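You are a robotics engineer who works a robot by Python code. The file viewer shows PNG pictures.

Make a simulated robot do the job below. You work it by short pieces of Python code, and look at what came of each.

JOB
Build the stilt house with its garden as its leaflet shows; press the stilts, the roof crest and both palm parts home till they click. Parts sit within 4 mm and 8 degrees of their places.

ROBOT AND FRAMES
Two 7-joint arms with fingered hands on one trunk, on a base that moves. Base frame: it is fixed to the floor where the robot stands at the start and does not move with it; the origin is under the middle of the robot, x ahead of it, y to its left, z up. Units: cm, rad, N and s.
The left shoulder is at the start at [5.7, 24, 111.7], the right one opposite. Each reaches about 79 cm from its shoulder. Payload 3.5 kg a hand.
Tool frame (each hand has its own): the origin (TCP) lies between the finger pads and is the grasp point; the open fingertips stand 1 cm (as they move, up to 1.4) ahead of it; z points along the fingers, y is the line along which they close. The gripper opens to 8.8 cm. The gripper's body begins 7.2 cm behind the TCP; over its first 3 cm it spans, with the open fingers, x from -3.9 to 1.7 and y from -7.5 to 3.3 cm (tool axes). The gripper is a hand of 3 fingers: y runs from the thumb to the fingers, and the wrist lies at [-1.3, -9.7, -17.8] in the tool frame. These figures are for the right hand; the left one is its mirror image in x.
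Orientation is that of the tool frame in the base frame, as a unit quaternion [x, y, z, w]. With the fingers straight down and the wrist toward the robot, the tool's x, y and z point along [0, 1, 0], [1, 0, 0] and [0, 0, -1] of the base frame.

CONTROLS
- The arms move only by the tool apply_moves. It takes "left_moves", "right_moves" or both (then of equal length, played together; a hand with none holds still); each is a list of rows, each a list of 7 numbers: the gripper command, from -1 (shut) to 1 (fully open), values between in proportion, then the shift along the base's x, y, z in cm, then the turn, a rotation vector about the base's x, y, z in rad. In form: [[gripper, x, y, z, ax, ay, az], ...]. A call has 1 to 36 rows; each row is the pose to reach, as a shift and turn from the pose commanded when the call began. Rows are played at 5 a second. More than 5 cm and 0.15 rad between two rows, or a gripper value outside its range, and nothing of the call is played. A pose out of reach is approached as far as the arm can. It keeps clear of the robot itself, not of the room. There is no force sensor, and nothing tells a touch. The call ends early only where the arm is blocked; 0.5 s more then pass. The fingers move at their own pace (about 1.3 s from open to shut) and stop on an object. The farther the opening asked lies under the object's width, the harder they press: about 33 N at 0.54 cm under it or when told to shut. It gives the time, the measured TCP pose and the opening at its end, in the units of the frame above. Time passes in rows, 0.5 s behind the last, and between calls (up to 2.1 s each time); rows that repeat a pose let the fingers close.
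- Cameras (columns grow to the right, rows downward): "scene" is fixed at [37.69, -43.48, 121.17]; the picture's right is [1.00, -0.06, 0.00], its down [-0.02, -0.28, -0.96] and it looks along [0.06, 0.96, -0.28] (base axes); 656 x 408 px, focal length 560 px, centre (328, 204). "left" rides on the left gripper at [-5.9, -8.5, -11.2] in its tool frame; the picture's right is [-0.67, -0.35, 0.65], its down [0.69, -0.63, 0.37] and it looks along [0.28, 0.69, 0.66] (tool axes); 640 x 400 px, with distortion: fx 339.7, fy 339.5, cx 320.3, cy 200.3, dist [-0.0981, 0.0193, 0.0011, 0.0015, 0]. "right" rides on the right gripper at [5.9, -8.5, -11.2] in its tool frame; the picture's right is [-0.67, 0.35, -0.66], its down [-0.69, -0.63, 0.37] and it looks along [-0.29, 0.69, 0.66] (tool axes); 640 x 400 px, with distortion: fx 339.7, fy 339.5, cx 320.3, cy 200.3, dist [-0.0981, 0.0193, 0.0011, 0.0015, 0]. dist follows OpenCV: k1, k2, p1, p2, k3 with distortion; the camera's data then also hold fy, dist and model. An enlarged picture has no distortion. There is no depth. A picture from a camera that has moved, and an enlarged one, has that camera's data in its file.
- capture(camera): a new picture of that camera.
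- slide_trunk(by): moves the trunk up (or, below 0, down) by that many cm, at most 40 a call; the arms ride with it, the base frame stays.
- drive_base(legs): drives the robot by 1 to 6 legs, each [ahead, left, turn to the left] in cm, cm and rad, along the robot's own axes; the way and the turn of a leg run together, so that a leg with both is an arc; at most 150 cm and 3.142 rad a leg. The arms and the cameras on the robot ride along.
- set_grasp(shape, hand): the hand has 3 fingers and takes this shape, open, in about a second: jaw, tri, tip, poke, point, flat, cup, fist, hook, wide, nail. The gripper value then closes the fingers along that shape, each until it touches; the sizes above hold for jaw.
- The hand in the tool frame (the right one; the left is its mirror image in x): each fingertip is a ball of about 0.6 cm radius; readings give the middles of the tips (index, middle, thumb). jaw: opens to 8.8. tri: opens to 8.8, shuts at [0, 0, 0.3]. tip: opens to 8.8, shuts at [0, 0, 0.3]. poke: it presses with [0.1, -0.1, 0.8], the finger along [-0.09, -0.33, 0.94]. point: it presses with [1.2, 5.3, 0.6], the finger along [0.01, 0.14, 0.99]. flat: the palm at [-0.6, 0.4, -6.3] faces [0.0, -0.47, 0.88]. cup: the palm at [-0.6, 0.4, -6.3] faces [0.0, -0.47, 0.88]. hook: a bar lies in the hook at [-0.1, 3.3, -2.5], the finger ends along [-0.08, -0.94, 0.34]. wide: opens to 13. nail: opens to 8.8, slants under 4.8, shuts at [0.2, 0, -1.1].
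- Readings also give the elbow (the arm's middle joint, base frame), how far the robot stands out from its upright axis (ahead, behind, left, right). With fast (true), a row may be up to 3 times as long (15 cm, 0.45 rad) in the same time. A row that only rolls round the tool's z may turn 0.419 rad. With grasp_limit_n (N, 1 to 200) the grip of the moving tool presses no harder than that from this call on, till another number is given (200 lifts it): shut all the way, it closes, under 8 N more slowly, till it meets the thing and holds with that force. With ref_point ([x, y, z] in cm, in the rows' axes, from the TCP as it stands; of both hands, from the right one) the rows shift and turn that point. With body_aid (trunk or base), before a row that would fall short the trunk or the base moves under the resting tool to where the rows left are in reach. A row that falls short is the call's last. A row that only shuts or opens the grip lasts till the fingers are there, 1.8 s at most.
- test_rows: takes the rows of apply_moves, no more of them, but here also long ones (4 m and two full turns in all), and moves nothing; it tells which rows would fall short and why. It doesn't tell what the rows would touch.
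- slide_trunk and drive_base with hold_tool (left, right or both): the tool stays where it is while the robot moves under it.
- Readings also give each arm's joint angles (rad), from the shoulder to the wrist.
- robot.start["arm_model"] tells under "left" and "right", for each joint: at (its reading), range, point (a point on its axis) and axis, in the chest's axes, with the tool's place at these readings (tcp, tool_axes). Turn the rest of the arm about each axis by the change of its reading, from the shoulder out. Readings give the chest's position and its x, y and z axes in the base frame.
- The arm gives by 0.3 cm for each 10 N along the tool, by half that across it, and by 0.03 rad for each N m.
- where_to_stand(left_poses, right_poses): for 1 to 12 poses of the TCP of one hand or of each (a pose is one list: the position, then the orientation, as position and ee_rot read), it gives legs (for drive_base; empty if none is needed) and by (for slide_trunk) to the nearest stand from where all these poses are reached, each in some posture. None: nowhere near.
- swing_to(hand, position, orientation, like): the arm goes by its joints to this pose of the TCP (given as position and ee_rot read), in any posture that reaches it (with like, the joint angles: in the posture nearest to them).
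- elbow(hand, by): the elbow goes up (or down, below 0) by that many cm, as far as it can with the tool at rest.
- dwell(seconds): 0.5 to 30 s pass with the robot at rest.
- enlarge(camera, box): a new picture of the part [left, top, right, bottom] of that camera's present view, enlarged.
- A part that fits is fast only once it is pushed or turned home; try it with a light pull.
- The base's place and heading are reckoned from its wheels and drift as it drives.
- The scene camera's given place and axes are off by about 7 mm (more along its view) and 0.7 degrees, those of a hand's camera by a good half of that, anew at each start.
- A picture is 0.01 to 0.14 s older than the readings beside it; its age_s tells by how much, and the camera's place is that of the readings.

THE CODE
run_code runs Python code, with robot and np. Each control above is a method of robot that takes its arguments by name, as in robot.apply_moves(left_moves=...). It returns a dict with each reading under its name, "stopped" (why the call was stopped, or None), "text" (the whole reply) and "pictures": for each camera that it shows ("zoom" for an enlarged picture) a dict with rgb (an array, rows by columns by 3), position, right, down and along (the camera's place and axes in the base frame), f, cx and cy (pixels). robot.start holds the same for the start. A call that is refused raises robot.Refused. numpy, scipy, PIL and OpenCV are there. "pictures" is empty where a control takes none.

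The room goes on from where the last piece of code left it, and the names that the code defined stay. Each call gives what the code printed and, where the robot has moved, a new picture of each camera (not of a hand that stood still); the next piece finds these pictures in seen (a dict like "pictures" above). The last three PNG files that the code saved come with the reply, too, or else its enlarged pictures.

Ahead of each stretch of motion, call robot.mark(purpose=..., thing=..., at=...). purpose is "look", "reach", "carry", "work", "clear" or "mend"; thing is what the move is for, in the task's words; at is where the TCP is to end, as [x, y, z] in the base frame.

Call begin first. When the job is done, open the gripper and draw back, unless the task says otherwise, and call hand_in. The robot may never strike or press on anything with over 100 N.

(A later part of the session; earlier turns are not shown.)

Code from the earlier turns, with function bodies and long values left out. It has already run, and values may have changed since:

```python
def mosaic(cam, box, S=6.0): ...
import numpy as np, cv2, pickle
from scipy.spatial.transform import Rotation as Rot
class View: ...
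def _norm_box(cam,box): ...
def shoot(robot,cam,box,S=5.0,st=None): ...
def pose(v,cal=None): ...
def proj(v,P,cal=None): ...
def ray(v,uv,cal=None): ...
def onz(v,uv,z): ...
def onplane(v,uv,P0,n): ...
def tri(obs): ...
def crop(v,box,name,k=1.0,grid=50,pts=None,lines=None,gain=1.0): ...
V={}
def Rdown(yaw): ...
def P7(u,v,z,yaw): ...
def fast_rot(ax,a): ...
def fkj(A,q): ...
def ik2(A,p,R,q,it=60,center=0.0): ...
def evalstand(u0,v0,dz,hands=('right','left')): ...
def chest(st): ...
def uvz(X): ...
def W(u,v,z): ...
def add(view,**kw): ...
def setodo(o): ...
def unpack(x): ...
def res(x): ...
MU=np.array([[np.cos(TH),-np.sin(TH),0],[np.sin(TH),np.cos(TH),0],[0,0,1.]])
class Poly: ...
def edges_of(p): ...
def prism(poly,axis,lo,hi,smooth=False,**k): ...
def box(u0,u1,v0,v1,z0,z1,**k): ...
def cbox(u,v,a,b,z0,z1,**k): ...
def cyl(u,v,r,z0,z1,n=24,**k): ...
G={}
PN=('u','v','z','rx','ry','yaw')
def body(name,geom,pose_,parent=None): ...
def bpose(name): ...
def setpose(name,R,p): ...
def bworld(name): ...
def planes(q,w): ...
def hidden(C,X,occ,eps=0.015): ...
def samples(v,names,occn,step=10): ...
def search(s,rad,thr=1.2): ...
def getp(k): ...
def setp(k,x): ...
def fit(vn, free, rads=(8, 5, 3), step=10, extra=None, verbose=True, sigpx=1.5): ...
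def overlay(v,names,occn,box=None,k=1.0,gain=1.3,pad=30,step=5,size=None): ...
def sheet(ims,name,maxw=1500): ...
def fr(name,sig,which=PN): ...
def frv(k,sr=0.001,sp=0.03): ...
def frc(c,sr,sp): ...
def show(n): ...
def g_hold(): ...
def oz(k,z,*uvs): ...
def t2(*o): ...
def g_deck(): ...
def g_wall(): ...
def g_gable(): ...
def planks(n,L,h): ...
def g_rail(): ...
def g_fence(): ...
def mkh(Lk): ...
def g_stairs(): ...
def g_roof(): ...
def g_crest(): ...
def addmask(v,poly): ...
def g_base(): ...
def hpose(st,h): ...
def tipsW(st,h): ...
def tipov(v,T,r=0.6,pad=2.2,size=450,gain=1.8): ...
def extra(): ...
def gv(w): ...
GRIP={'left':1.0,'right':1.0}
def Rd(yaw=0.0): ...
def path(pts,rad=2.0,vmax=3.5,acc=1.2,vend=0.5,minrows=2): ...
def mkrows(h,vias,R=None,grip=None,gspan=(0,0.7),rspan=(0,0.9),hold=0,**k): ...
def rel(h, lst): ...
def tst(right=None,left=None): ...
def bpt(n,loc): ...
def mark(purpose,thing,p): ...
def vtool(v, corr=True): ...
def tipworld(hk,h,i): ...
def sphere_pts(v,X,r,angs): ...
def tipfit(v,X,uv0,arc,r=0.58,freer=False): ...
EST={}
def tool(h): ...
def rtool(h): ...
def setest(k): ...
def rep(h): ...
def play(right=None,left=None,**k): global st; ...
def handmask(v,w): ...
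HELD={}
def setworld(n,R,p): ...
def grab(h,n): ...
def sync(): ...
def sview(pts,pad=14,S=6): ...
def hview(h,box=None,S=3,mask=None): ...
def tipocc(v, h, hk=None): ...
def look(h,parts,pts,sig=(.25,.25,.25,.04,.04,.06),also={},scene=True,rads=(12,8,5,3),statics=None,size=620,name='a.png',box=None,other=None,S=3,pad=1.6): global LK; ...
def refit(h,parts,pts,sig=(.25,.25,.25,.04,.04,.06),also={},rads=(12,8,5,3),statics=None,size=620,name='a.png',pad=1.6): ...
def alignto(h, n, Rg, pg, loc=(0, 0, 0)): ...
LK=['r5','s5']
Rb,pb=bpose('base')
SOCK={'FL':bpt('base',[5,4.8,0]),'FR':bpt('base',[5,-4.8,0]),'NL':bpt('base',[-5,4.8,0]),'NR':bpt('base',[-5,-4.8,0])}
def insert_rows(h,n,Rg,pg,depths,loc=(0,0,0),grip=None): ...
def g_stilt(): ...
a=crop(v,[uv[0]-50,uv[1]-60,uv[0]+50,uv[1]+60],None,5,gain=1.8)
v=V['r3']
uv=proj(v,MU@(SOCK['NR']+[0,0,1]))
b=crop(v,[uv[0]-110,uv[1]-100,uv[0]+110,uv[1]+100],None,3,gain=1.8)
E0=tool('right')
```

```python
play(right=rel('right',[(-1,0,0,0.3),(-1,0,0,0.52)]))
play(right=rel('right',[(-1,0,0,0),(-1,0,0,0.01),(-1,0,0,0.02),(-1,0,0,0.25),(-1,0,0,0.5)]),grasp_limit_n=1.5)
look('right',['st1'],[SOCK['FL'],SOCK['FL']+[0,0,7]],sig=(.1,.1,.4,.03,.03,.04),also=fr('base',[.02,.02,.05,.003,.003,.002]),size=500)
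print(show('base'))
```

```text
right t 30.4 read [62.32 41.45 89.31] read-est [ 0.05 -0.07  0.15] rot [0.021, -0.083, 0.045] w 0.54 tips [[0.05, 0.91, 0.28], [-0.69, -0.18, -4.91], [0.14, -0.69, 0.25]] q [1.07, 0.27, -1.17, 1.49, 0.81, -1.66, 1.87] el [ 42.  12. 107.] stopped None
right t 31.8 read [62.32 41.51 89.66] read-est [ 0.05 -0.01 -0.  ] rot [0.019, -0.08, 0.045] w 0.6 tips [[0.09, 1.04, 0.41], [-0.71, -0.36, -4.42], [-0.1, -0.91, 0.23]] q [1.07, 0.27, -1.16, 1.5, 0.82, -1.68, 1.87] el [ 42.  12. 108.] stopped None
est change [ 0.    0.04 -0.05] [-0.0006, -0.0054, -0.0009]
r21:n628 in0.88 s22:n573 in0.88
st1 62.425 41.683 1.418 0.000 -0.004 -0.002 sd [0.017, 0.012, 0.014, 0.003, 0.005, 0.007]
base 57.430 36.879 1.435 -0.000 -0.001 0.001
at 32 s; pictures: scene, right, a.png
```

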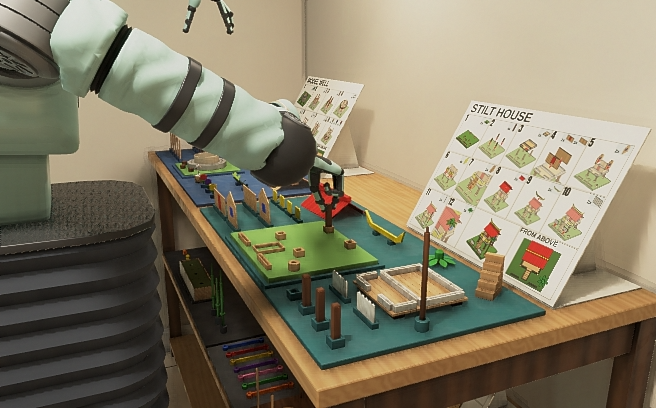

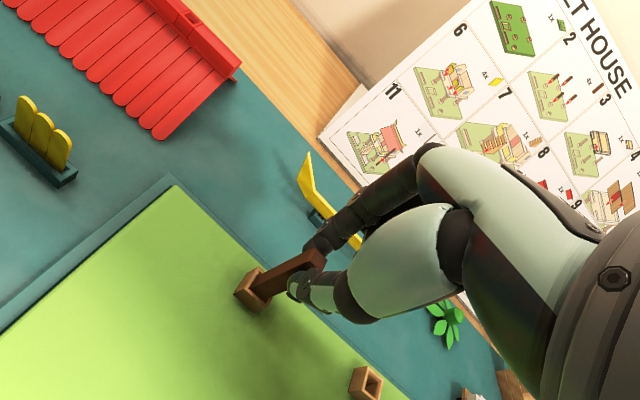

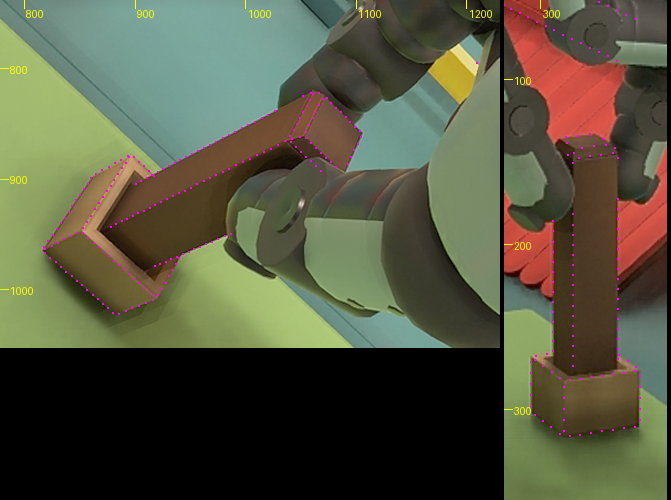

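```python
def travel(h,g,R,zc,w,w0=None,rad=2.0,rspan=(0.2,0.85),pre=2,test=True,**k):
    # let go (opening w0), rise to zc, go over, come down to g with opening w
    R0,p0=tool(h);g=np.array(g,float);head=[]
    if w0 is not None:
        head=rel(h,[(gv(w0),0,0,0)]);GRIP[h]=gv(w0)
    rows=head+mkrows(h,[[p0[0],p0[1],zc],[g[0],g[1],zc],g],R,gv(w),rad=rad,rspan=rspan,gspan=(0.2,0.7),**k)
    if test: 
        t=robot.test_rows(**{h+'_moves':rows})['text']
        if 'every row is in reach' not in t: print(t);raise Exception('reach')
    return rows
def stiltgrasp(n): return bpt(n,[0,0,4.8])+[-0.06,0,0.3]
g=stiltgrasp('st2')
rows=travel('right',g,Rd(0.01),93,2.6,w0=2.6,rad=[1.8,2.5]);print(len(rows))
mark('reach','stilt',g);play(right=rows,grasp_limit_n=22)
look('right',['st2'],[bpt('st2',[0,0,0]),bpt('st2',[0,0,6])],sig=(.05,.05,0,.01,.01,.02),size=450)
print(stiltgrasp('st2')-EST['right'][1])
```

```text
17
right t 36.5 read [46.66 14.14 88.15] read-est [-0.03 -0.2   0.19] rot [0.002, -0.003, 0.013] w 2.39 tips [[0.08, 1.91, 0.5], [-0.7, -0.37, -4.0], [0.01, -2.04, 0.31]] q [0.52, 1.18, -1.04, 2.4, 0.73, -1.56, 1.87] el [ 27. -14. 111.] stopped None
est change [-0.15 -0.09  0.13] [0.0015, -0.0026, 0.001]
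r23:n1408 in0.92 s24:n792 in0.89
st2 46.751 14.352 0.000 0.001 -0.000 -0.002 sd [0.009, 0.01, 0.0, 0.002, 0.002, 0.006]
[ 0.15  0.09 -0.13]
at 37 s; pictures: scene, right, a.png
```

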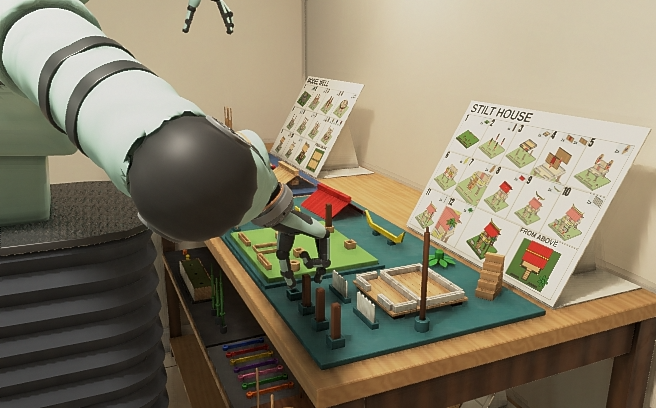

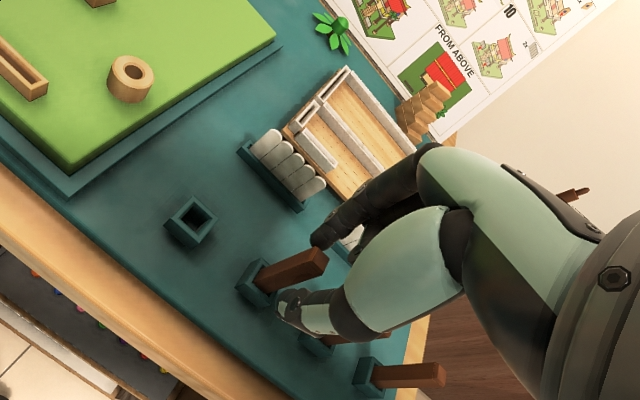

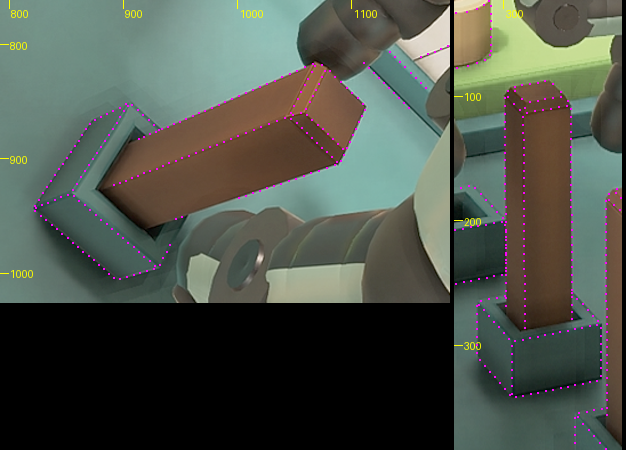

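```python
def closeon(h,n,g,w,lim,R=None):
    R0,p0=tool(h);d=np.array(g)-p0;rv=np.zeros(3) if R is None else Rot.from_matrix(R@R0.T).as_rotvec()
    play(**{h:rel(h,[(gv(w),*d,rv),(gv(w-0.4),*d,rv),(-1,*d,rv)])},grasp_limit_n=lim);grab(h,n)
def carry(h,n,Rg,pg,zc,thing,down,rad=(2.5,1.5),loc=(0,0,0),rspan=(0.3,0.9),vias=None,other=None,**k):
    Rt,pt=alignto(h,n,Rg,pg,loc);p0=EST[h][1]
    rows=mkrows(h,vias(p0,pt) if vias else [[p0[0],p0[1],zc],[pt[0],pt[1],max(zc,pt[2]+0.8)],pt],Rt,rad=list(rad),rspan=rspan,**k)
    a={h:rows}
    if other: a.update(other)
    m=max(len(x) for x in a.values())
    t=robot.test_rows(**{kk+'_moves':x+[x[-1]]*(m-len(x)) for kk,x in a.items()})['text']
    if 'every row is in reach' not in t: print(t);raise Exception('reach')
    mark('carry',thing,pt-[0,0,down]);play(**a)
closeon('right','st2',stiltgrasp('st2'),2.6,22)
carry('right','st2',Rb,SOCK['FR']+[0,0,1.7],93.2,'stilt',1.7,rad=(2.3,1.6))
look('right',['st2'],[SOCK['FR'],SOCK['FR']+[0,0,8]],size=500)
print(SOCK['FR'],bpt('st2',[0,0,0]))
```

```text
right t 38.6 read [46.96 14.48 88.05] read-est [0.27 0.15 0.09] rot [0.001, -0.004, 0.013] w 0.03 tips [[0.11, 0.47, 0.41], [-0.7, -0.34, -4.48], [0.1, -1.14, 0.24]] q [0.52, 1.17, -1.04, 2.39, 0.73, -1.56, 1.87] el [ 27. -14. 111.] stopped None
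right t 42.0 read [62.54 32.03 91.05] read-est [ 0.16 -0.03 -0.04] rot [-0.001, -0.003, 0.013] w 0.03 tips [[0.11, 0.47, 0.41], [-0.72, -0.22, -4.93], [0.61, -0.96, 0.24]] q [1.02, 0.53, -1.09, 1.71, 0.98, -1.72, 1.81] el [ 42.   4. 108.] stopped None
est change [ 0.06  0.08 -0.11] [-0.0016, -0.0017, -0.0037]
r25:n574 in0.86 s26:n423 in0.77
st2 62.445 32.178 3.038 0.041 0.048 0.068 sd [0.021, 0.014, 0.018, 0.005, 0.006, 0.02]
in hand [ 0.03 -0.01  5.09]
[62.44 32.06 84.29] [62.45 32.17 85.9 ]
at 42 s; pictures: scene, right, a.png
```

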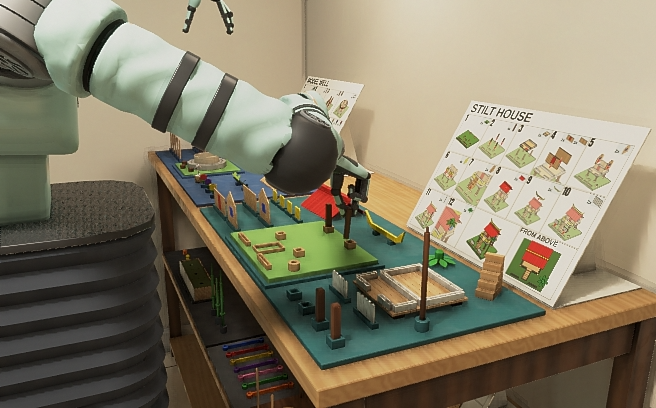

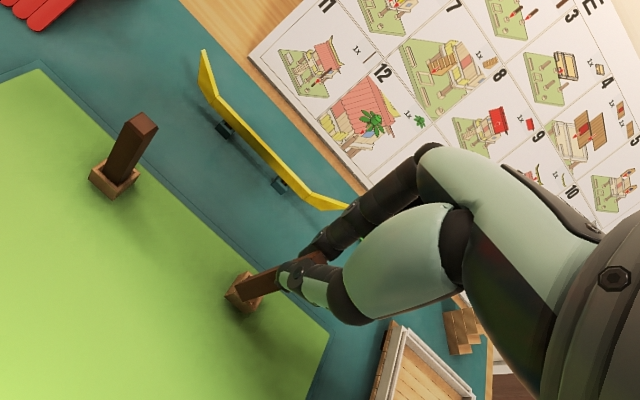

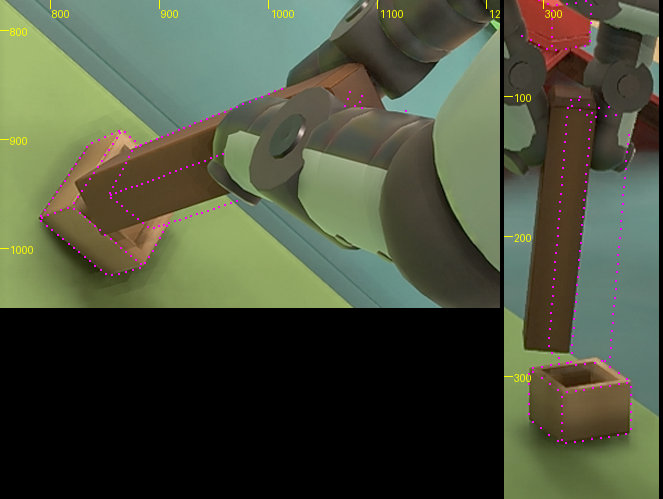

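```python
def multifit(h,n,starts,rads=(10,6,4,3),sig=(.3,.3,.3,.06,.06,.15)):
    best=None;base={a:G[n+'.'+a] for a in PN}
    for s in starts:
        for a in PN: G[n+'.'+a]=base[a]+s.get(a,0)
        try: fit({k:([n],[n]) for k in LK},fr(n,sig),rads=rads,step=7,verbose=False)
        except Exception as e: continue
        sc=[]
        for k in LK:
            for q in samples(V[k],[n],[n],5): search(q,3);sc.append(np.where(q['w']>0,q['w']*np.exp(-0.5*(q['d']/1.0)**2),0))
        sc=np.concatenate(sc).mean()
        if best is None or sc>best[0]: best=(sc,{a:G[n+'.'+a] for a in PN})
    for a in PN: G[n+'.'+a]=best[1][a]
    print('best',round(best[0],2),show(n))
    if h in HELD: grab(h,n)
multifit('right','st2',[dict(u=du,v=dv,yaw=y,rx=-0.03) for du in(-0.45,-0.6) for dv in(0,0.2) for y in(-0.3,-0.5)])
refit('right',['st2'],[SOCK['FR'],SOCK['FR']+[0,0,8]],rads=(4,3),size=700)
```

```text
best 0.77 st2 61.879 32.668 3.189 0.051 0.073 -0.408
est change [-0. -0.  0.] [0.0001, 0.0002, 0.0001]
r25:n601 in0.93 s26:n415 in0.87
st2 61.881 32.671 3.192 0.053 0.072 -0.408 sd [0.008, 0.007, 0.01, 0.002, 0.003, 0.006]
in hand [ 0.53 -0.57  4.93]
at 42 s; pictures: a.png
```

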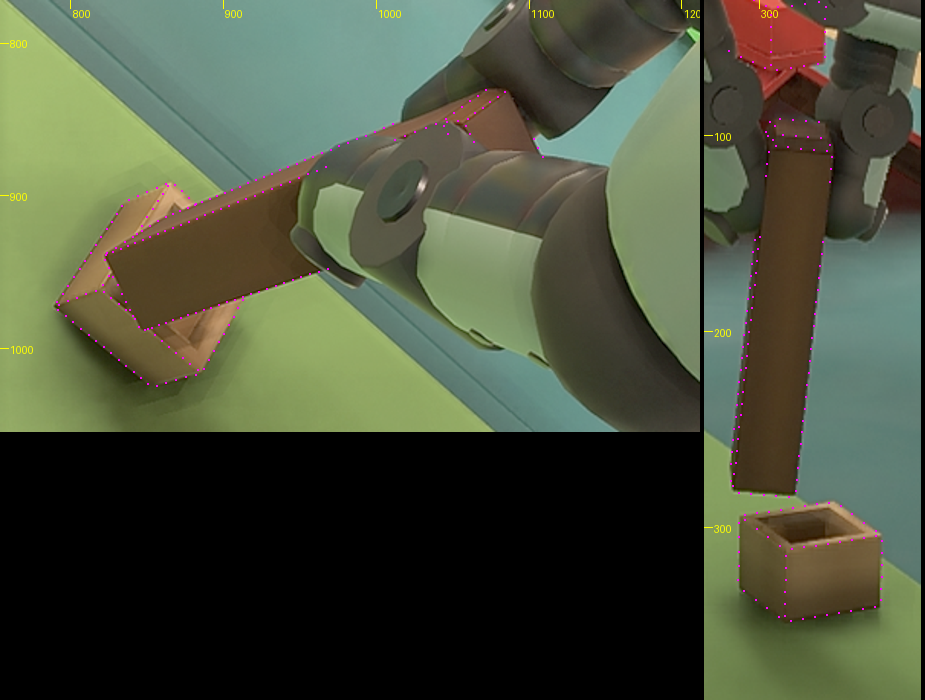

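```python
play(right=rel('right',[(-1,0.1,-0.1,0.05,[0,-0.015,0.03]),(-1,0.2,-0.2,0.1,[0,-0.03,0.06]),(-1,0.2,-0.2,0.1,[0,-0.03,0.06]),(-1,0.2,-0.2,0.1,[0,-0.03,0.06])]),grasp_limit_n=8)
look('right',['st2'],[SOCK['FR'],SOCK['FR']+[0,0,8]],size=500,name='b.png')
multifit('right','st2',[dict(u=du,v=dv,yaw=y) for du in(0,0.25) for dv in(0,-0.3) for y in(0,0.3)])
refit('right',['st2'],[SOCK['FR'],SOCK['FR']+[0,0,8]],rads=(4,3),size=600,name='b.png')
```

```text
right t 43.3 read [62.74 31.87 91.1 ] read-est [ 0.1  -0.07  0.01] rot [0.002, -0.028, 0.075] w 0.18 tips [[0.19, 0.49, 0.4], [-0.72, -0.22, -4.93], [-0.16, -1.22, 0.31]] q [1.01, 0.56, -1.09, 1.73, 0.95, -1.65, 1.74] el [ 42.   3. 109.] stopped None
est change [ 0.05 -0.01  0.01] [0.0017, 0.005, 0.0035]
r27:n652 in0.77 s28:n414 in0.81
st2 62.304 32.269 3.287 0.046 0.017 -0.438 sd [0.012, 0.014, 0.015, 0.003, 0.004, 0.013]
in hand [ 0.35 -0.5   4.94]
best 0.81 st2 62.350 31.833 3.245 0.001 0.004 0.239
est change [ 0. -0.  0.] [0.0002, 0.0004, 0.0003]
r27:n633 in0.91 s28:n421 in0.90
st2 62.351 31.833 3.251 0.001 0.004 0.242 sd [0.008, 0.007, 0.009, 0.002, 0.002, 0.007]
in hand [-0.08 -0.49  4.98]
at 43 s; pictures: scene, right, b.png
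```

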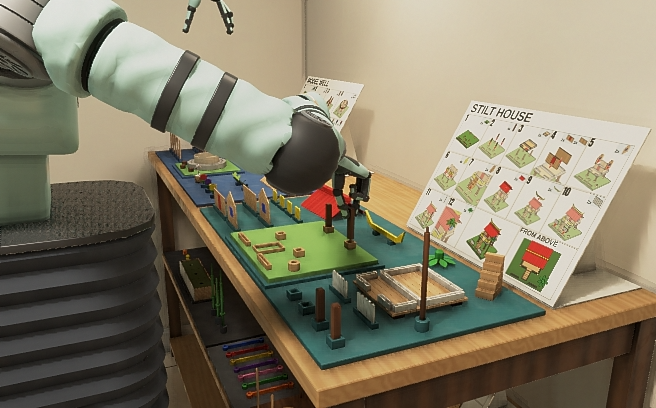

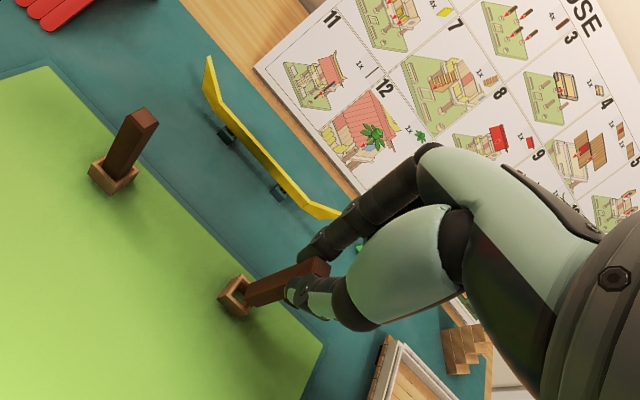

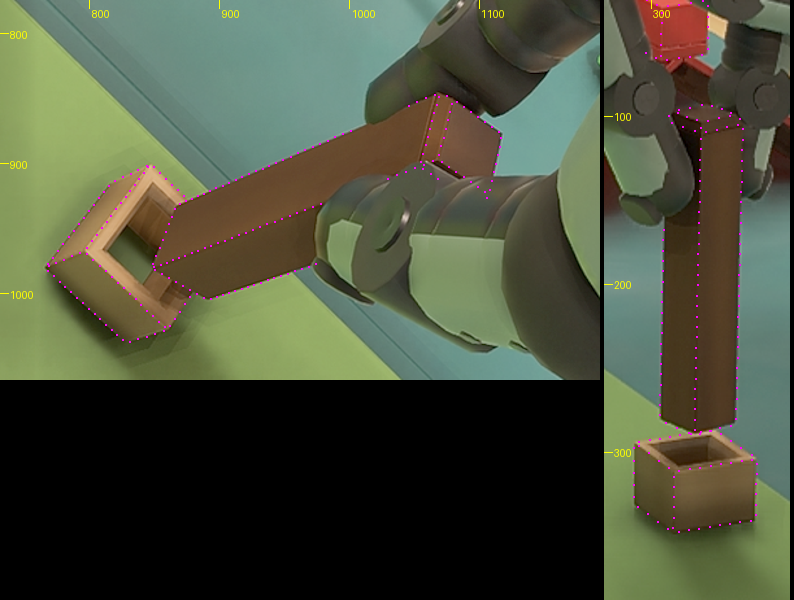

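```python
Rt,pt=alignto('right','st2',Rb,SOCK['FR']+[0,0,1.5])
rows=mkrows('right',[pt],Rt,rspan=(0,1));print(len(rows))
play(right=rows)
look('right',['st2'],[SOCK['FR'],SOCK['FR']+[0,0,8]],size=500,name='b.png')
print(SOCK['FR'],bpt('st2',[0,0,0]))
```

```text
3
right t 44.4 read [62.77 31.97 90.69] read-est [ 0.   -0.13 -0.09] rot [-0.006, -0.033, -0.173] w 0.0 tips [[0.19, 0.49, 0.4], [-0.72, -0.22, -4.93], [0.08, -1.21, 0.31]] q [1.0, 0.46, -1.06, 1.67, 0.96, -1.9, 2.02] el [ 42.   6. 108.] stopped None
est change [-0.03 -0.05 -0.02] [-0.0018, -0.0001, -0.0057]
r29:n660 in0.94 s30:n419 in0.90
st2 62.566 32.220 2.880 0.019 -0.028 -0.090 sd [0.007, 0.008, 0.009, 0.002, 0.002, 0.007]
in hand [ 0.15 -0.37  5.02]
[62.44 32.06 84.29] [62.57 32.21 85.74]
at 44 s; pictures: scene, right, b.png
```

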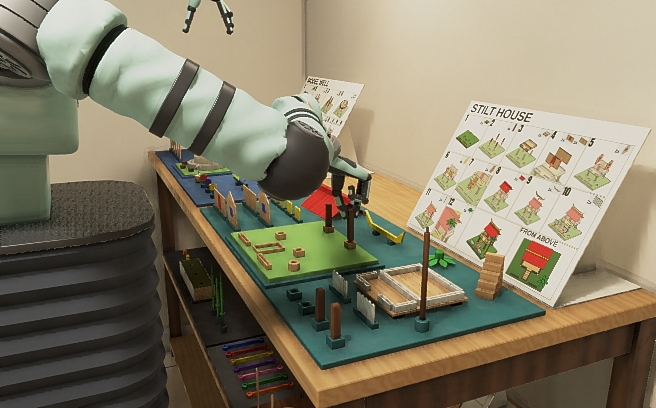

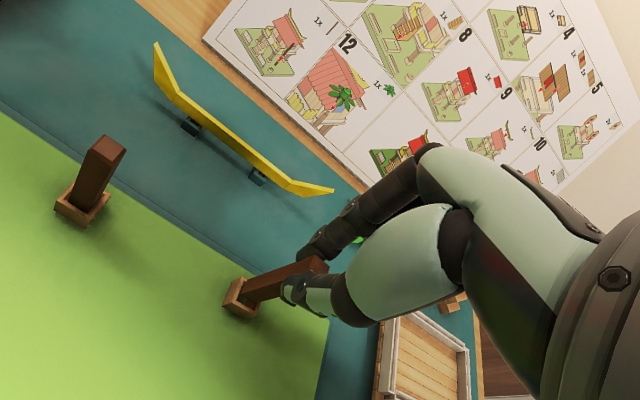

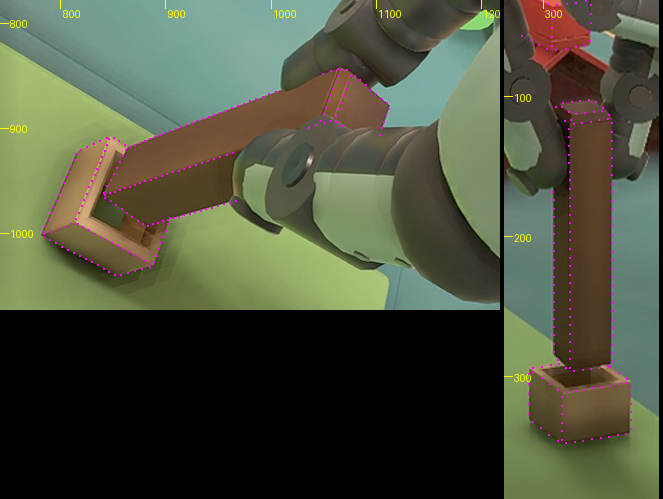

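```python
play(right=insert_rows('right','st2',Rb,SOCK['FR'],[1.42,1.35,1.1,0.75,0.4,0.1,-0.1]))
look('right',['st2'],[SOCK['FR'],SOCK['FR']+[0,0,7]],size=500,name='b.png')
print(SOCK['FR'],bpt('st2',[0,0,0]))
```

```text
right t 46.1 read [62.9  32.11 89.32] read-est [0.14 0.09 0.1 ] rot [-0.025, -0.013, -0.075] w 0.0 tips [[0.16, 0.62, 0.36], [-0.72, -0.22, -4.93], [0.08, -1.21, 0.31]] q [1.01, 0.47, -1.11, 1.64, 0.94, -1.77, 1.9] el [ 41.   5. 108.] stopped None
est change [0.06 0.08 0.16] [0.0022, -0.0042, 0.0043]
r31:n598 in0.90 s32:n384 in0.89
st2 62.425 32.072 1.520 -0.019 0.023 -0.041 sd [0.013, 0.013, 0.012, 0.003, 0.003, 0.008]
in hand [ 0.05 -0.45  4.99]
[62.44 32.06 84.29] [62.43 32.06 84.38]
at 46 s; pictures: scene, right, b.png
```

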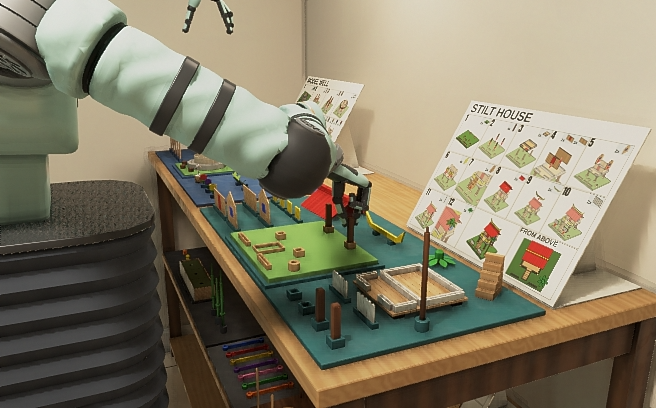

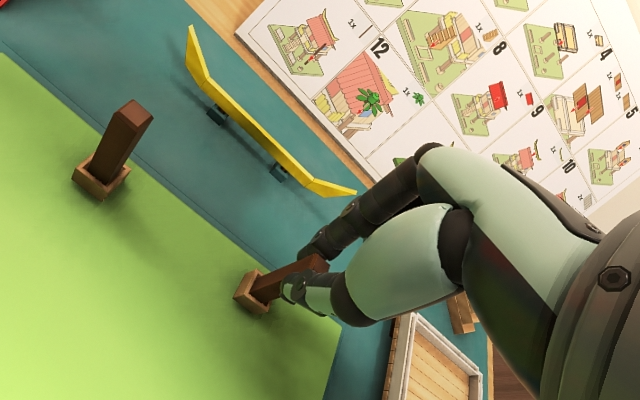

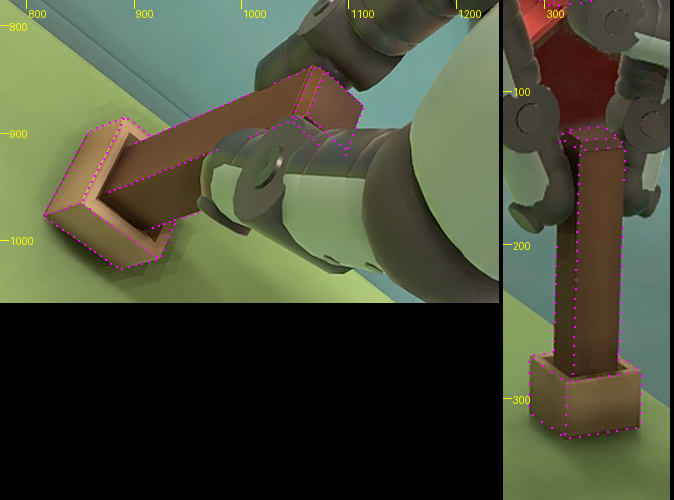

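```python
EST['right']=(EST['right'][0],EST['right'][1]-[0,0,0.16])
def pressed(h,n,pg,top,defl=0.45,extra_also={},**k):
    E0=tool(h);HELD.pop(h,None);EST[h]=(E0[0],E0[1]+[0,0,defl])
    look(h,[n],[np.array(pg),np.array(pg)+[0,0,top]],size=450,name='b.png',**k)
    d=EST[h][1]-E0[1];print('deflection',d);EST[h]=E0;return d[2]
mark('work','stilt',EST['right'][1]-[0,0,0.1])
play(right=rel('right',[(-1,-0.1,-0.09,0.05),(-1,-0.1,-0.09,-0.15),(-1,-0.1,-0.09,-0.35),(-1,-0.1,-0.09,-0.55),(-1,-0.1,-0.09,-0.55)]),grasp_limit_n=14)
setworld('st2',Rb,SOCK['FR']);df=pressed('right','st2',SOCK['FR'],7)
```

```text
right t 47.2 read [62.8  32.   89.23] read-est [ 0.07 -0.01  0.56] rot [-0.024, -0.012, -0.076] w 0.19 tips [[0.1, 0.54, 0.4], [-0.72, -0.22, -4.93], [0.05, -1.09, 0.2]] q [1.0, 0.48, -1.11, 1.64, 0.93, -1.76, 1.9] el [ 41.   5. 108.] stopped None
est change [-0.05  0.02 -0.02] [0.0011, -0.0013, 0.0]
r33:n573 in0.90 s34:n382 in0.90
st2 62.443 32.074 1.402 0.001 -0.000 -0.050 sd [0.014, 0.014, 0.011, 0.003, 0.004, 0.008]
deflection [-0.05  0.02  0.43]
at 47 s; pictures: scene, b.png
```

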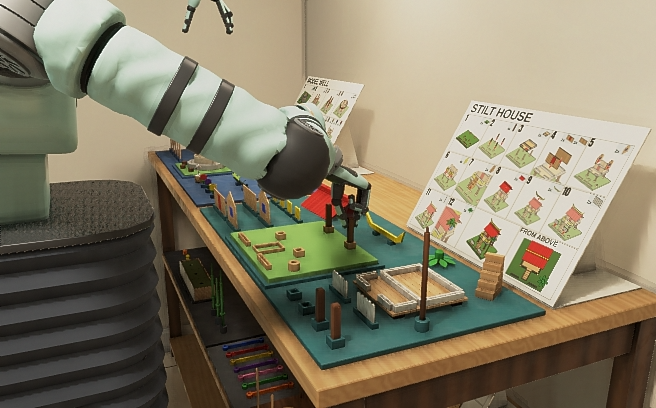

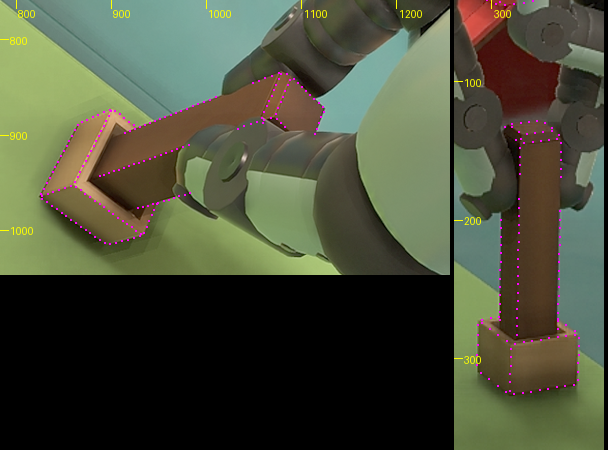

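```python
def pulltest(h,n,pg,top,df,lim=1.5,up=0.5,also=None,sig=(.1,.1,.4,.03,.03,.04)):
    play(**{h:rel(h,[(-1,0,0,df*0.6),(-1,0,0,df)])})
    play(**{h:rel(h,[(-1,0,0,0),(-1,0,0,0.01),(-1,0,0,0.02),(-1,0,0,up/2),(-1,0,0,up)])},grasp_limit_n=lim)
    look(h,[n],[np.array(pg),np.array(pg)+[0,0,top]],sig=sig,also=also or {},size=450,name='b.png')
pulltest('right','st2',SOCK['FR'],7,0.45)
```

```text
right t 47.8 read [62.85 31.91 89.18] read-est [ 0.13 -0.1   0.06] rot [-0.022, -0.01, -0.076] w 0.19 tips [[0.1, 0.54, 0.4], [-0.72, -0.22, -4.93], [0.05, -1.09, 0.2]] q [1.0, 0.48, -1.1, 1.64, 0.94, -1.77, 1.9] el [ 42.   5. 108.] stopped None
right t 49.1 read [62.78 32.   89.7 ] read-est [ 0.05 -0.01  0.08] rot [-0.024, -0.012, -0.076] w 0.14 tips [[0.08, 0.63, 0.42], [-0.71, -0.29, -4.34], [0.12, -1.31, 0.3]] q [1.0, 0.48, -1.1, 1.65, 0.95, -1.78, 1.9] el [ 41.   5. 108.] stopped None
est change [-0.01 -0.02  0.03] [0.0001, 0.0017, 0.0006]
r35:n595 in0.89 s36:n385 in0.89
st2 62.433 32.076 1.509 0.014 0.003 -0.046 sd [0.014, 0.014, 0.017, 0.004, 0.004, 0.008]
at 49 s; pictures: scene, right, b.png
```

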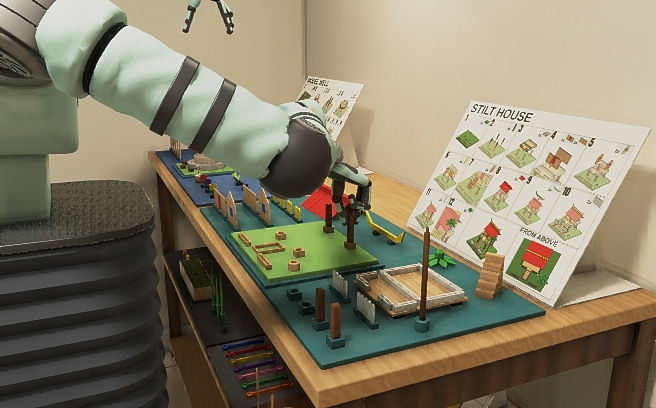

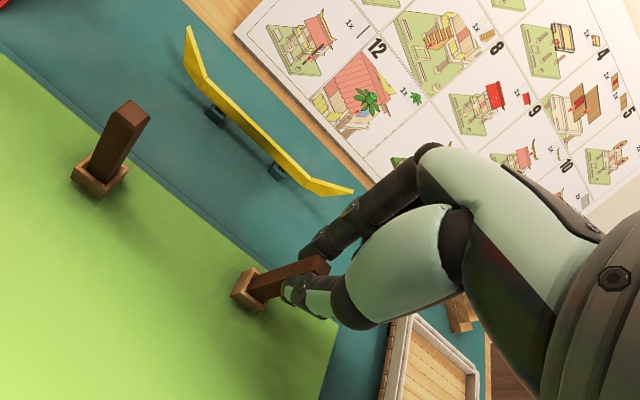

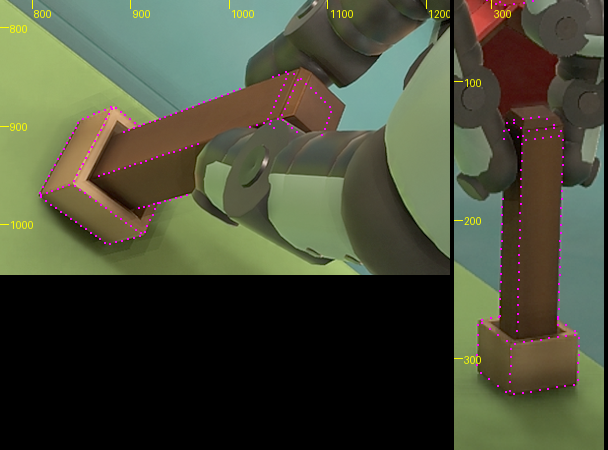

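```python
G['st2.z']+=0.28;grab('right','st2')
mark('mend','stilt',EST['right'][1]+[0,0,1.1])
play(right=rel('right',[(-1,0,0,0),(-1,0,0,0.01),(-1,0,0,0.3),(-1,0,0,0.8),(-1,0,0,1.1),(-1,0,0,1.1)]),grasp_limit_n=14)
look('right',['st2'],[SOCK['FR'],SOCK['FR']+[0,0,7.5]],size=500,name='b.png')
multifit('right','st2',[dict(),dict(v=0.2,yaw=-0.2),dict(v=-0.2,yaw=0.2)])
print(SOCK['FR'],bpt('st2',[0,0,0]))
```

```text
right t 50.5 read [62.81 32.01 90.78] read-est [0.1  0.02 0.04] rot [-0.026, -0.011, -0.076] w 0.08 tips [[0.11, 0.54, 0.34], [-0.74, -0.15, -4.92], [-0.06, -1.24, 0.21]] q [1.01, 0.48, -1.08, 1.67, 0.98, -1.82, 1.91] el [ 42.   5. 108.] stopped None
est change [-0.01  0.03  0.03] [-0.0004, -0.0006, -0.0018]
r37:n654 in0.94 s38:n411 in0.88
st2 62.310 32.053 2.942 0.010 0.024 -0.035 sd [0.007, 0.008, 0.009, 0.002, 0.002, 0.007]
in hand [ 0.11 -0.46  4.96]
best 0.82 st2 62.309 32.053 2.942 0.010 0.024 -0.034
[62.44 32.06 84.29] [62.32 32.04 85.8 ]
at 51 s; pictures: scene, right, b.png
```

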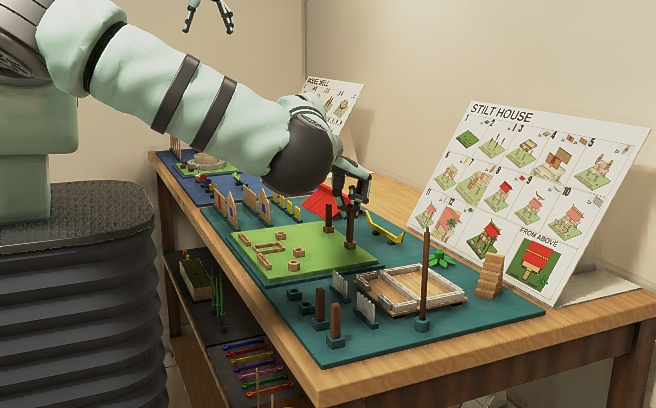

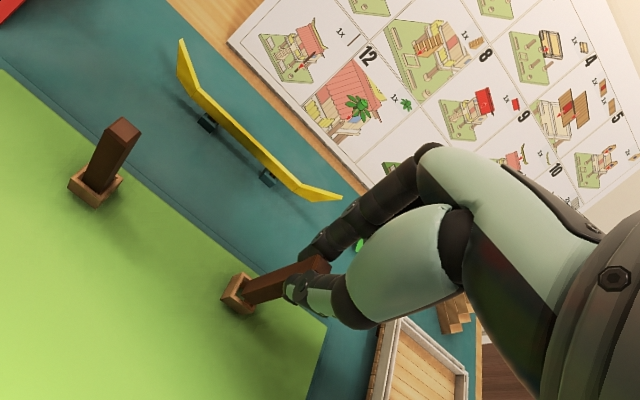

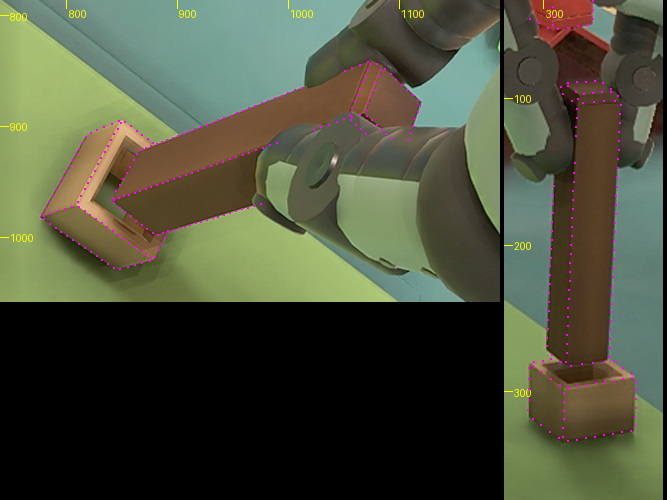

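```python
mark('work','stilt',alignto('right','st2',Rb,SOCK['FR'])[1])
play(right=insert_rows('right','st2',Rb,SOCK['FR'],[1.48,1.35,1.05,0.65,0.25,-0.15,-0.5,-0.85,-0.85,-0.85]))
setworld('st2',Rb,SOCK['FR']);df=pressed('right','st2',SOCK['FR'],7,defl=0.65)
```

```text
right t 52.6 read [62.74 31.99 88.87] read-est [ 0.02 -0.11  0.45] rot [-0.032, -0.034, -0.046] w 0.1 tips [[0.11, 0.54, 0.34], [-0.74, -0.15, -4.92], [-0.04, -1.01, 0.19]] q [0.99, 0.48, -1.11, 1.65, 0.9, -1.74, 1.87] el [ 41.   5. 107.] stopped None
est change [-0.06  0.   -0.16] [0.0001, 0.0016, -0.0049]
r39:n581 in0.90 s40:n385 in0.89
st2 62.442 32.079 1.408 -0.001 -0.001 -0.007 sd [0.014, 0.013, 0.011, 0.003, 0.004, 0.008]
deflection [-0.06  0.    0.49]
at 53 s; pictures: scene, right, b.png
```

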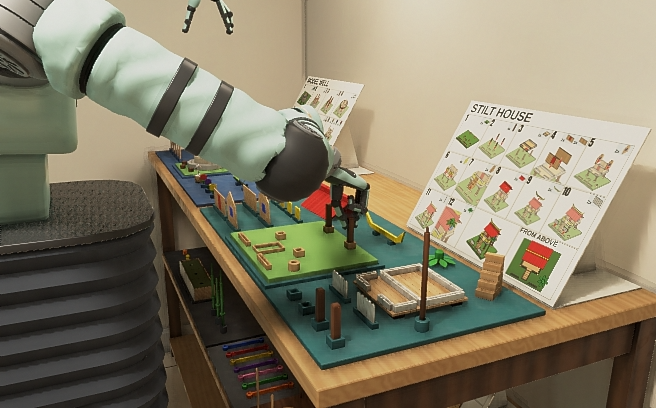

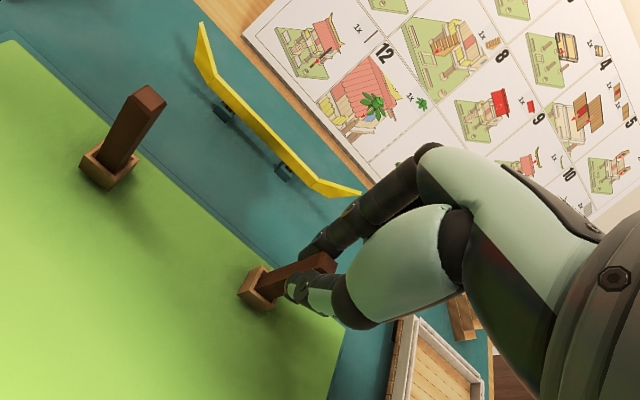

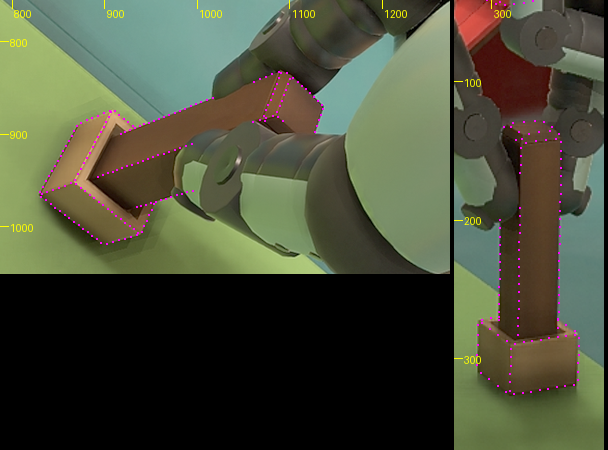

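```python
pulltest('right','st2',SOCK['FR'],7,0.52,up=0.55)
multifit('right','st2',[dict(),dict(z=0.3),dict(z=0.5)],sig=(.1,.1,.2,.03,.03,.04))
```

```text
right t 53.3 read [62.67 31.92 89.  ] read-est [-0.04 -0.18  0.06] rot [-0.034, -0.031, -0.047] w 0.09 tips [[0.11, 0.54, 0.34], [-0.74, -0.15, -4.92], [-0.04, -1.01, 0.19]] q [0.99, 0.48, -1.11, 1.65, 0.9, -1.75, 1.87] el [ 41.   5. 107.] stopped None
right t 54.7 read [62.71 31.94 89.56] read-est [-0.01 -0.16  0.07] rot [-0.035, -0.034, -0.047] w 0.0 tips [[0.07, 0.63, 0.44], [-0.69, -0.33, -4.45], [0.09, -1.28, 0.3]] q [0.99, 0.48, -1.1, 1.66, 0.91, -1.77, 1.87] el [ 41.   5. 107.] stopped None
est change [ 0.01 -0.03 -0.1 ] [-0.0035, 0.0055, -0.0052]
r41:n589 in0.94 s42:n384 in0.89
st2 62.427 32.084 1.403 -0.002 -0.001 -0.010 sd [0.014, 0.013, 0.011, 0.003, 0.003, 0.008]
best 0.68 st2 62.427 32.085 1.398 -0.001 -0.001 -0.011
at 55 s; pictures: scene, right, b.png
```

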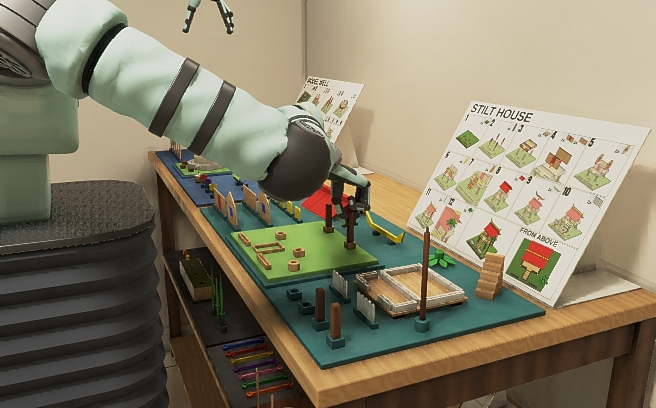

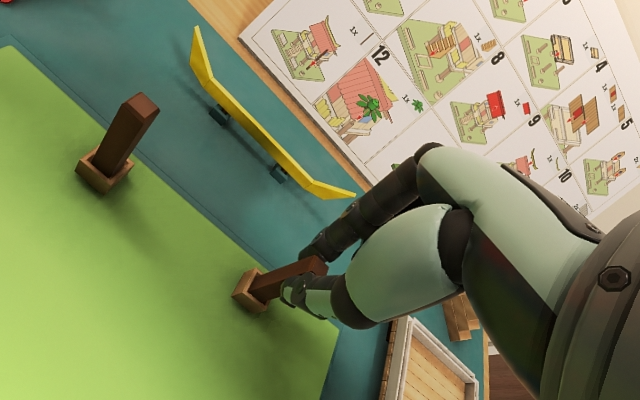

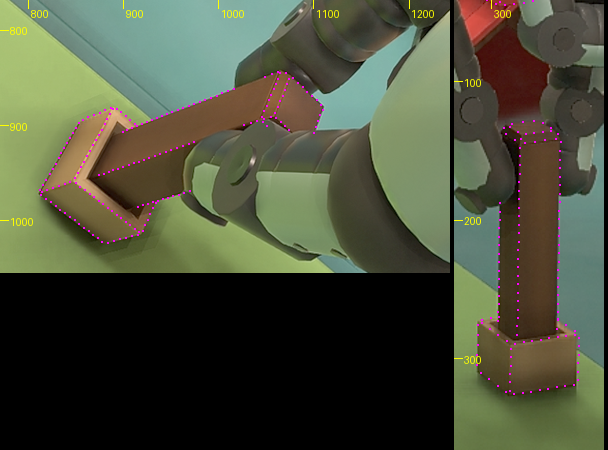

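```python
def stiltgrasp(n): return bpt(n,[0,0,4.8])+[-0.08,0,0.3]
g=stiltgrasp('st3')
rows=travel('right',g+[0.12,0.08,-0.1],Rd(0.01),93,2.6,w0=2.8,rad=[1.8,2.5]);print(len(rows))
mark('reach','stilt',g);play(right=rows,grasp_limit_n=14)
look('right',['st3'],[bpt('st3',[0,0,0]),bpt('st3',[0,0,6])],sig=(.05,.05,0,.01,.01,.02),size=450)
print(stiltgrasp('st3')-EST['right'][1])
```

```text
16
right t 59.2 read [46.83  9.33 87.97] read-est [ 0.03 -0.08  0.11] rot [0.002, -0.003, 0.011] w 2.6 tips [[-0.01, 1.97, 0.4], [-0.63, -0.36, -3.91], [-0.03, -2.0, 0.32]] q [0.41, 1.33, -0.94, 2.37, 0.68, -1.31, 1.74] el [ 24. -16. 115.] stopped None
est change [-0.07 -0.05  0.11] [0.0036, -0.0028, 0.0006]
r43:n1795 in0.92 s44:n808 in0.85
st3 46.762 9.344 0.000 -0.000 -0.001 0.004 sd [0.009, 0.01, 0.0, 0.002, 0.002, 0.006]
[-0.05 -0.02 -0.01]
at 59 s; pictures: scene, right, a.png
```

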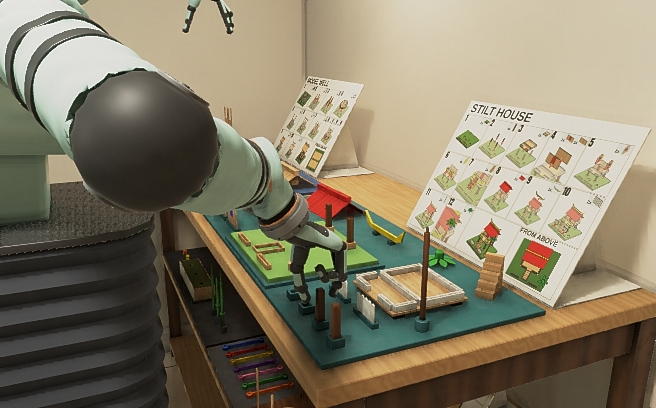

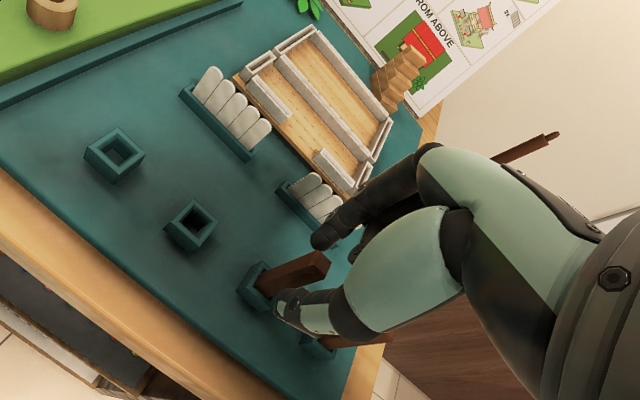

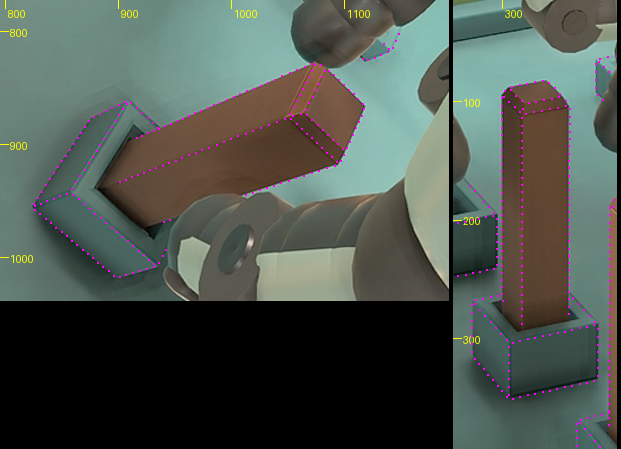

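```python
closeon('right','st3',stiltgrasp('st3'),2.3,14)
carry('right','st3',Rb,SOCK['NL']+[0,0,1.65],92.8,'stilt',1.65,rad=(2.3,1.4))
def hoverlook(h,n,pg,top,starts,**k):
    look(h,[n],[np.array(pg),np.array(pg)+[0,0,top]],size=500,name='b.png',**k)
    multifit(h,n,starts)
    refit(h,[n],[np.array(pg),np.array(pg)+[0,0,top]],rads=(4,3),size=500,name='b.png')
    print('goal',pg,'is',bpt(n,[0,0,0]))
SST=[dict()]+[dict(u=du,v=dv,yaw=y) for du in(0.1,-0.35) for dv,y in((0.3,-0.25),(0,0),(-0.3,0.25))]
hoverlook('right','st3',SOCK['NL'],8,SST)
```

```text
right t 61.1 read [46.84  9.16 88.12] read-est [ 0.16 -0.18  0.16] rot [0.003, -0.005, 0.01] w 1.11 tips [[0.41, 0.84, 0.3], [-0.83, -0.32, -4.47], [0.11, -0.9, 0.1]] q [0.4, 1.33, -0.94, 2.37, 0.68, -1.31, 1.74] el [ 24. -16. 115.] stopped None
right t 64.7 read [52.54 41.61 91.08] read-est [ 0.18 -0.04  0.04] rot [-0.001, -0.006, 0.01] w 1.09 tips [[0.43, 0.77, 0.15], [-0.79, -0.25, -4.95], [0.28, -0.96, 0.08]] q [0.98, 0.25, -1.17, 1.81, 1.04, -2.14, 2.2] el [ 41.  12. 105.] stopped None
est change [ 0.11 -0.   -0.04] [-0.0037, -0.0044, 0.0048]
r45:n1499 in0.76 s46:n947 in0.66
st3 52.258 42.114 3.203 0.033 0.036 0.105 sd [0.007, 0.007, 0.011, 0.002, 0.002, 0.007]
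in hand [ 0.46 -0.22  4.98]
best 0.81 st3 52.257 42.116 3.203 0.033 0.036 0.106
est change [0.   0.   0.03] [0.0002, 0.0018, -0.0004]
r45:n1503 in0.78 s46:n946 in0.67
st3 52.257 42.120 3.226 0.034 0.039 0.106 sd [0.007, 0.007, 0.012, 0.002, 0.002, 0.007]
in hand [ 0.45 -0.22  4.98]
goal [52.43 41.65 84.29] is [52.27 42.11 86.08]
at 65 s; pictures: scene, right, b.png
```

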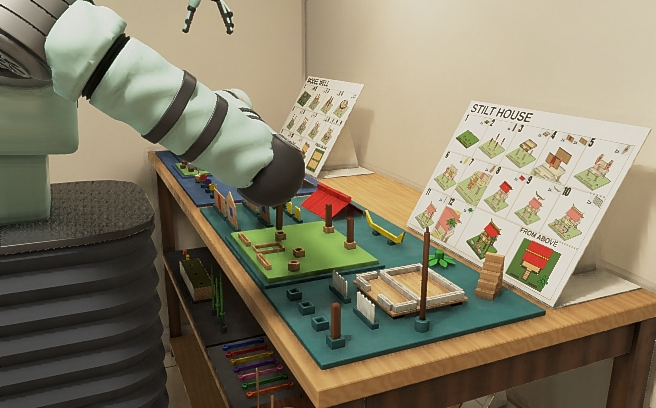

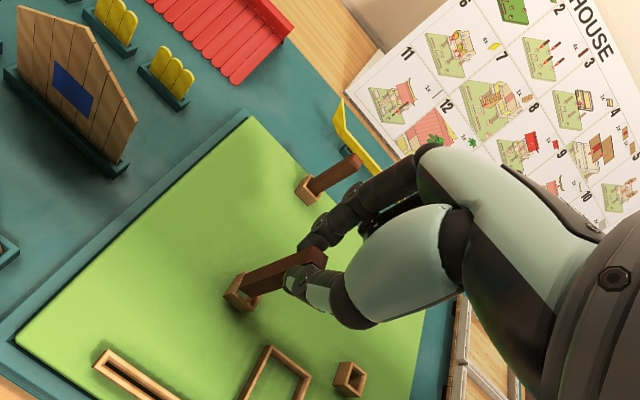

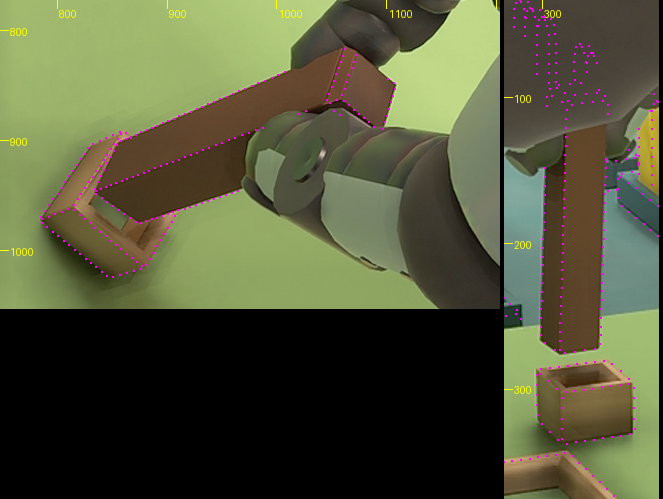

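```python
def align(h,n,Rg,pg,loc=(0,0,0),**k):
    Rt,pt=alignto(h,n,Rg,pg,loc);play(**{h:mkrows(h,[pt],Rt,rspan=(0,1),**k)})
align('right','st3',Rb,SOCK['NL']+[0,0,1.4])
look('right',['st3'],[SOCK['NL'],SOCK['NL']+[0,0,7]],size=400,name='b.png',rads=(8,5,3))
e=bpt('st3',[0,0,0])-SOCK['NL'];print(e)
if np.abs(e[:2]).max()<0.15:
    mark('work','stilt',alignto('right','st3',Rb,SOCK['NL'])[1])
    play(right=insert_rows('right','st3',Rb,SOCK['NL'],[1.3,1.0,0.65,0.25,-0.15,-0.5,-0.85,-0.85,-0.85]))
    setworld('st3',Rb,SOCK['NL']);df=pressed('right','st3',SOCK['NL'],7,defl=0.55)
```

```text
right t 65.6 read [52.36 41.3  90.64] read-est [-0.07 -0.06 -0.05] rot [-0.032, -0.039, -0.089] w 1.08 tips [[0.43, 0.77, 0.15], [-0.79, -0.25, -4.95], [0.27, -0.94, 0.22]] q [0.96, 0.2, -1.18, 1.78, 1.05, -2.29, 2.34] el [ 41.  13. 104.] stopped None
est change [-0.08  0.06 -0.02] [0.0043, 0.0043, 0.0047]
r47:n1358 in0.78 s48:n945 in0.67
st3 52.382 41.820 2.807 0.012 -0.014 -0.037 sd [0.008, 0.009, 0.011, 0.002, 0.002, 0.007]
in hand [ 0.54 -0.17  4.98]
[-0.04  0.16  1.37]
at 66 s; pictures: scene, right, b.png
```

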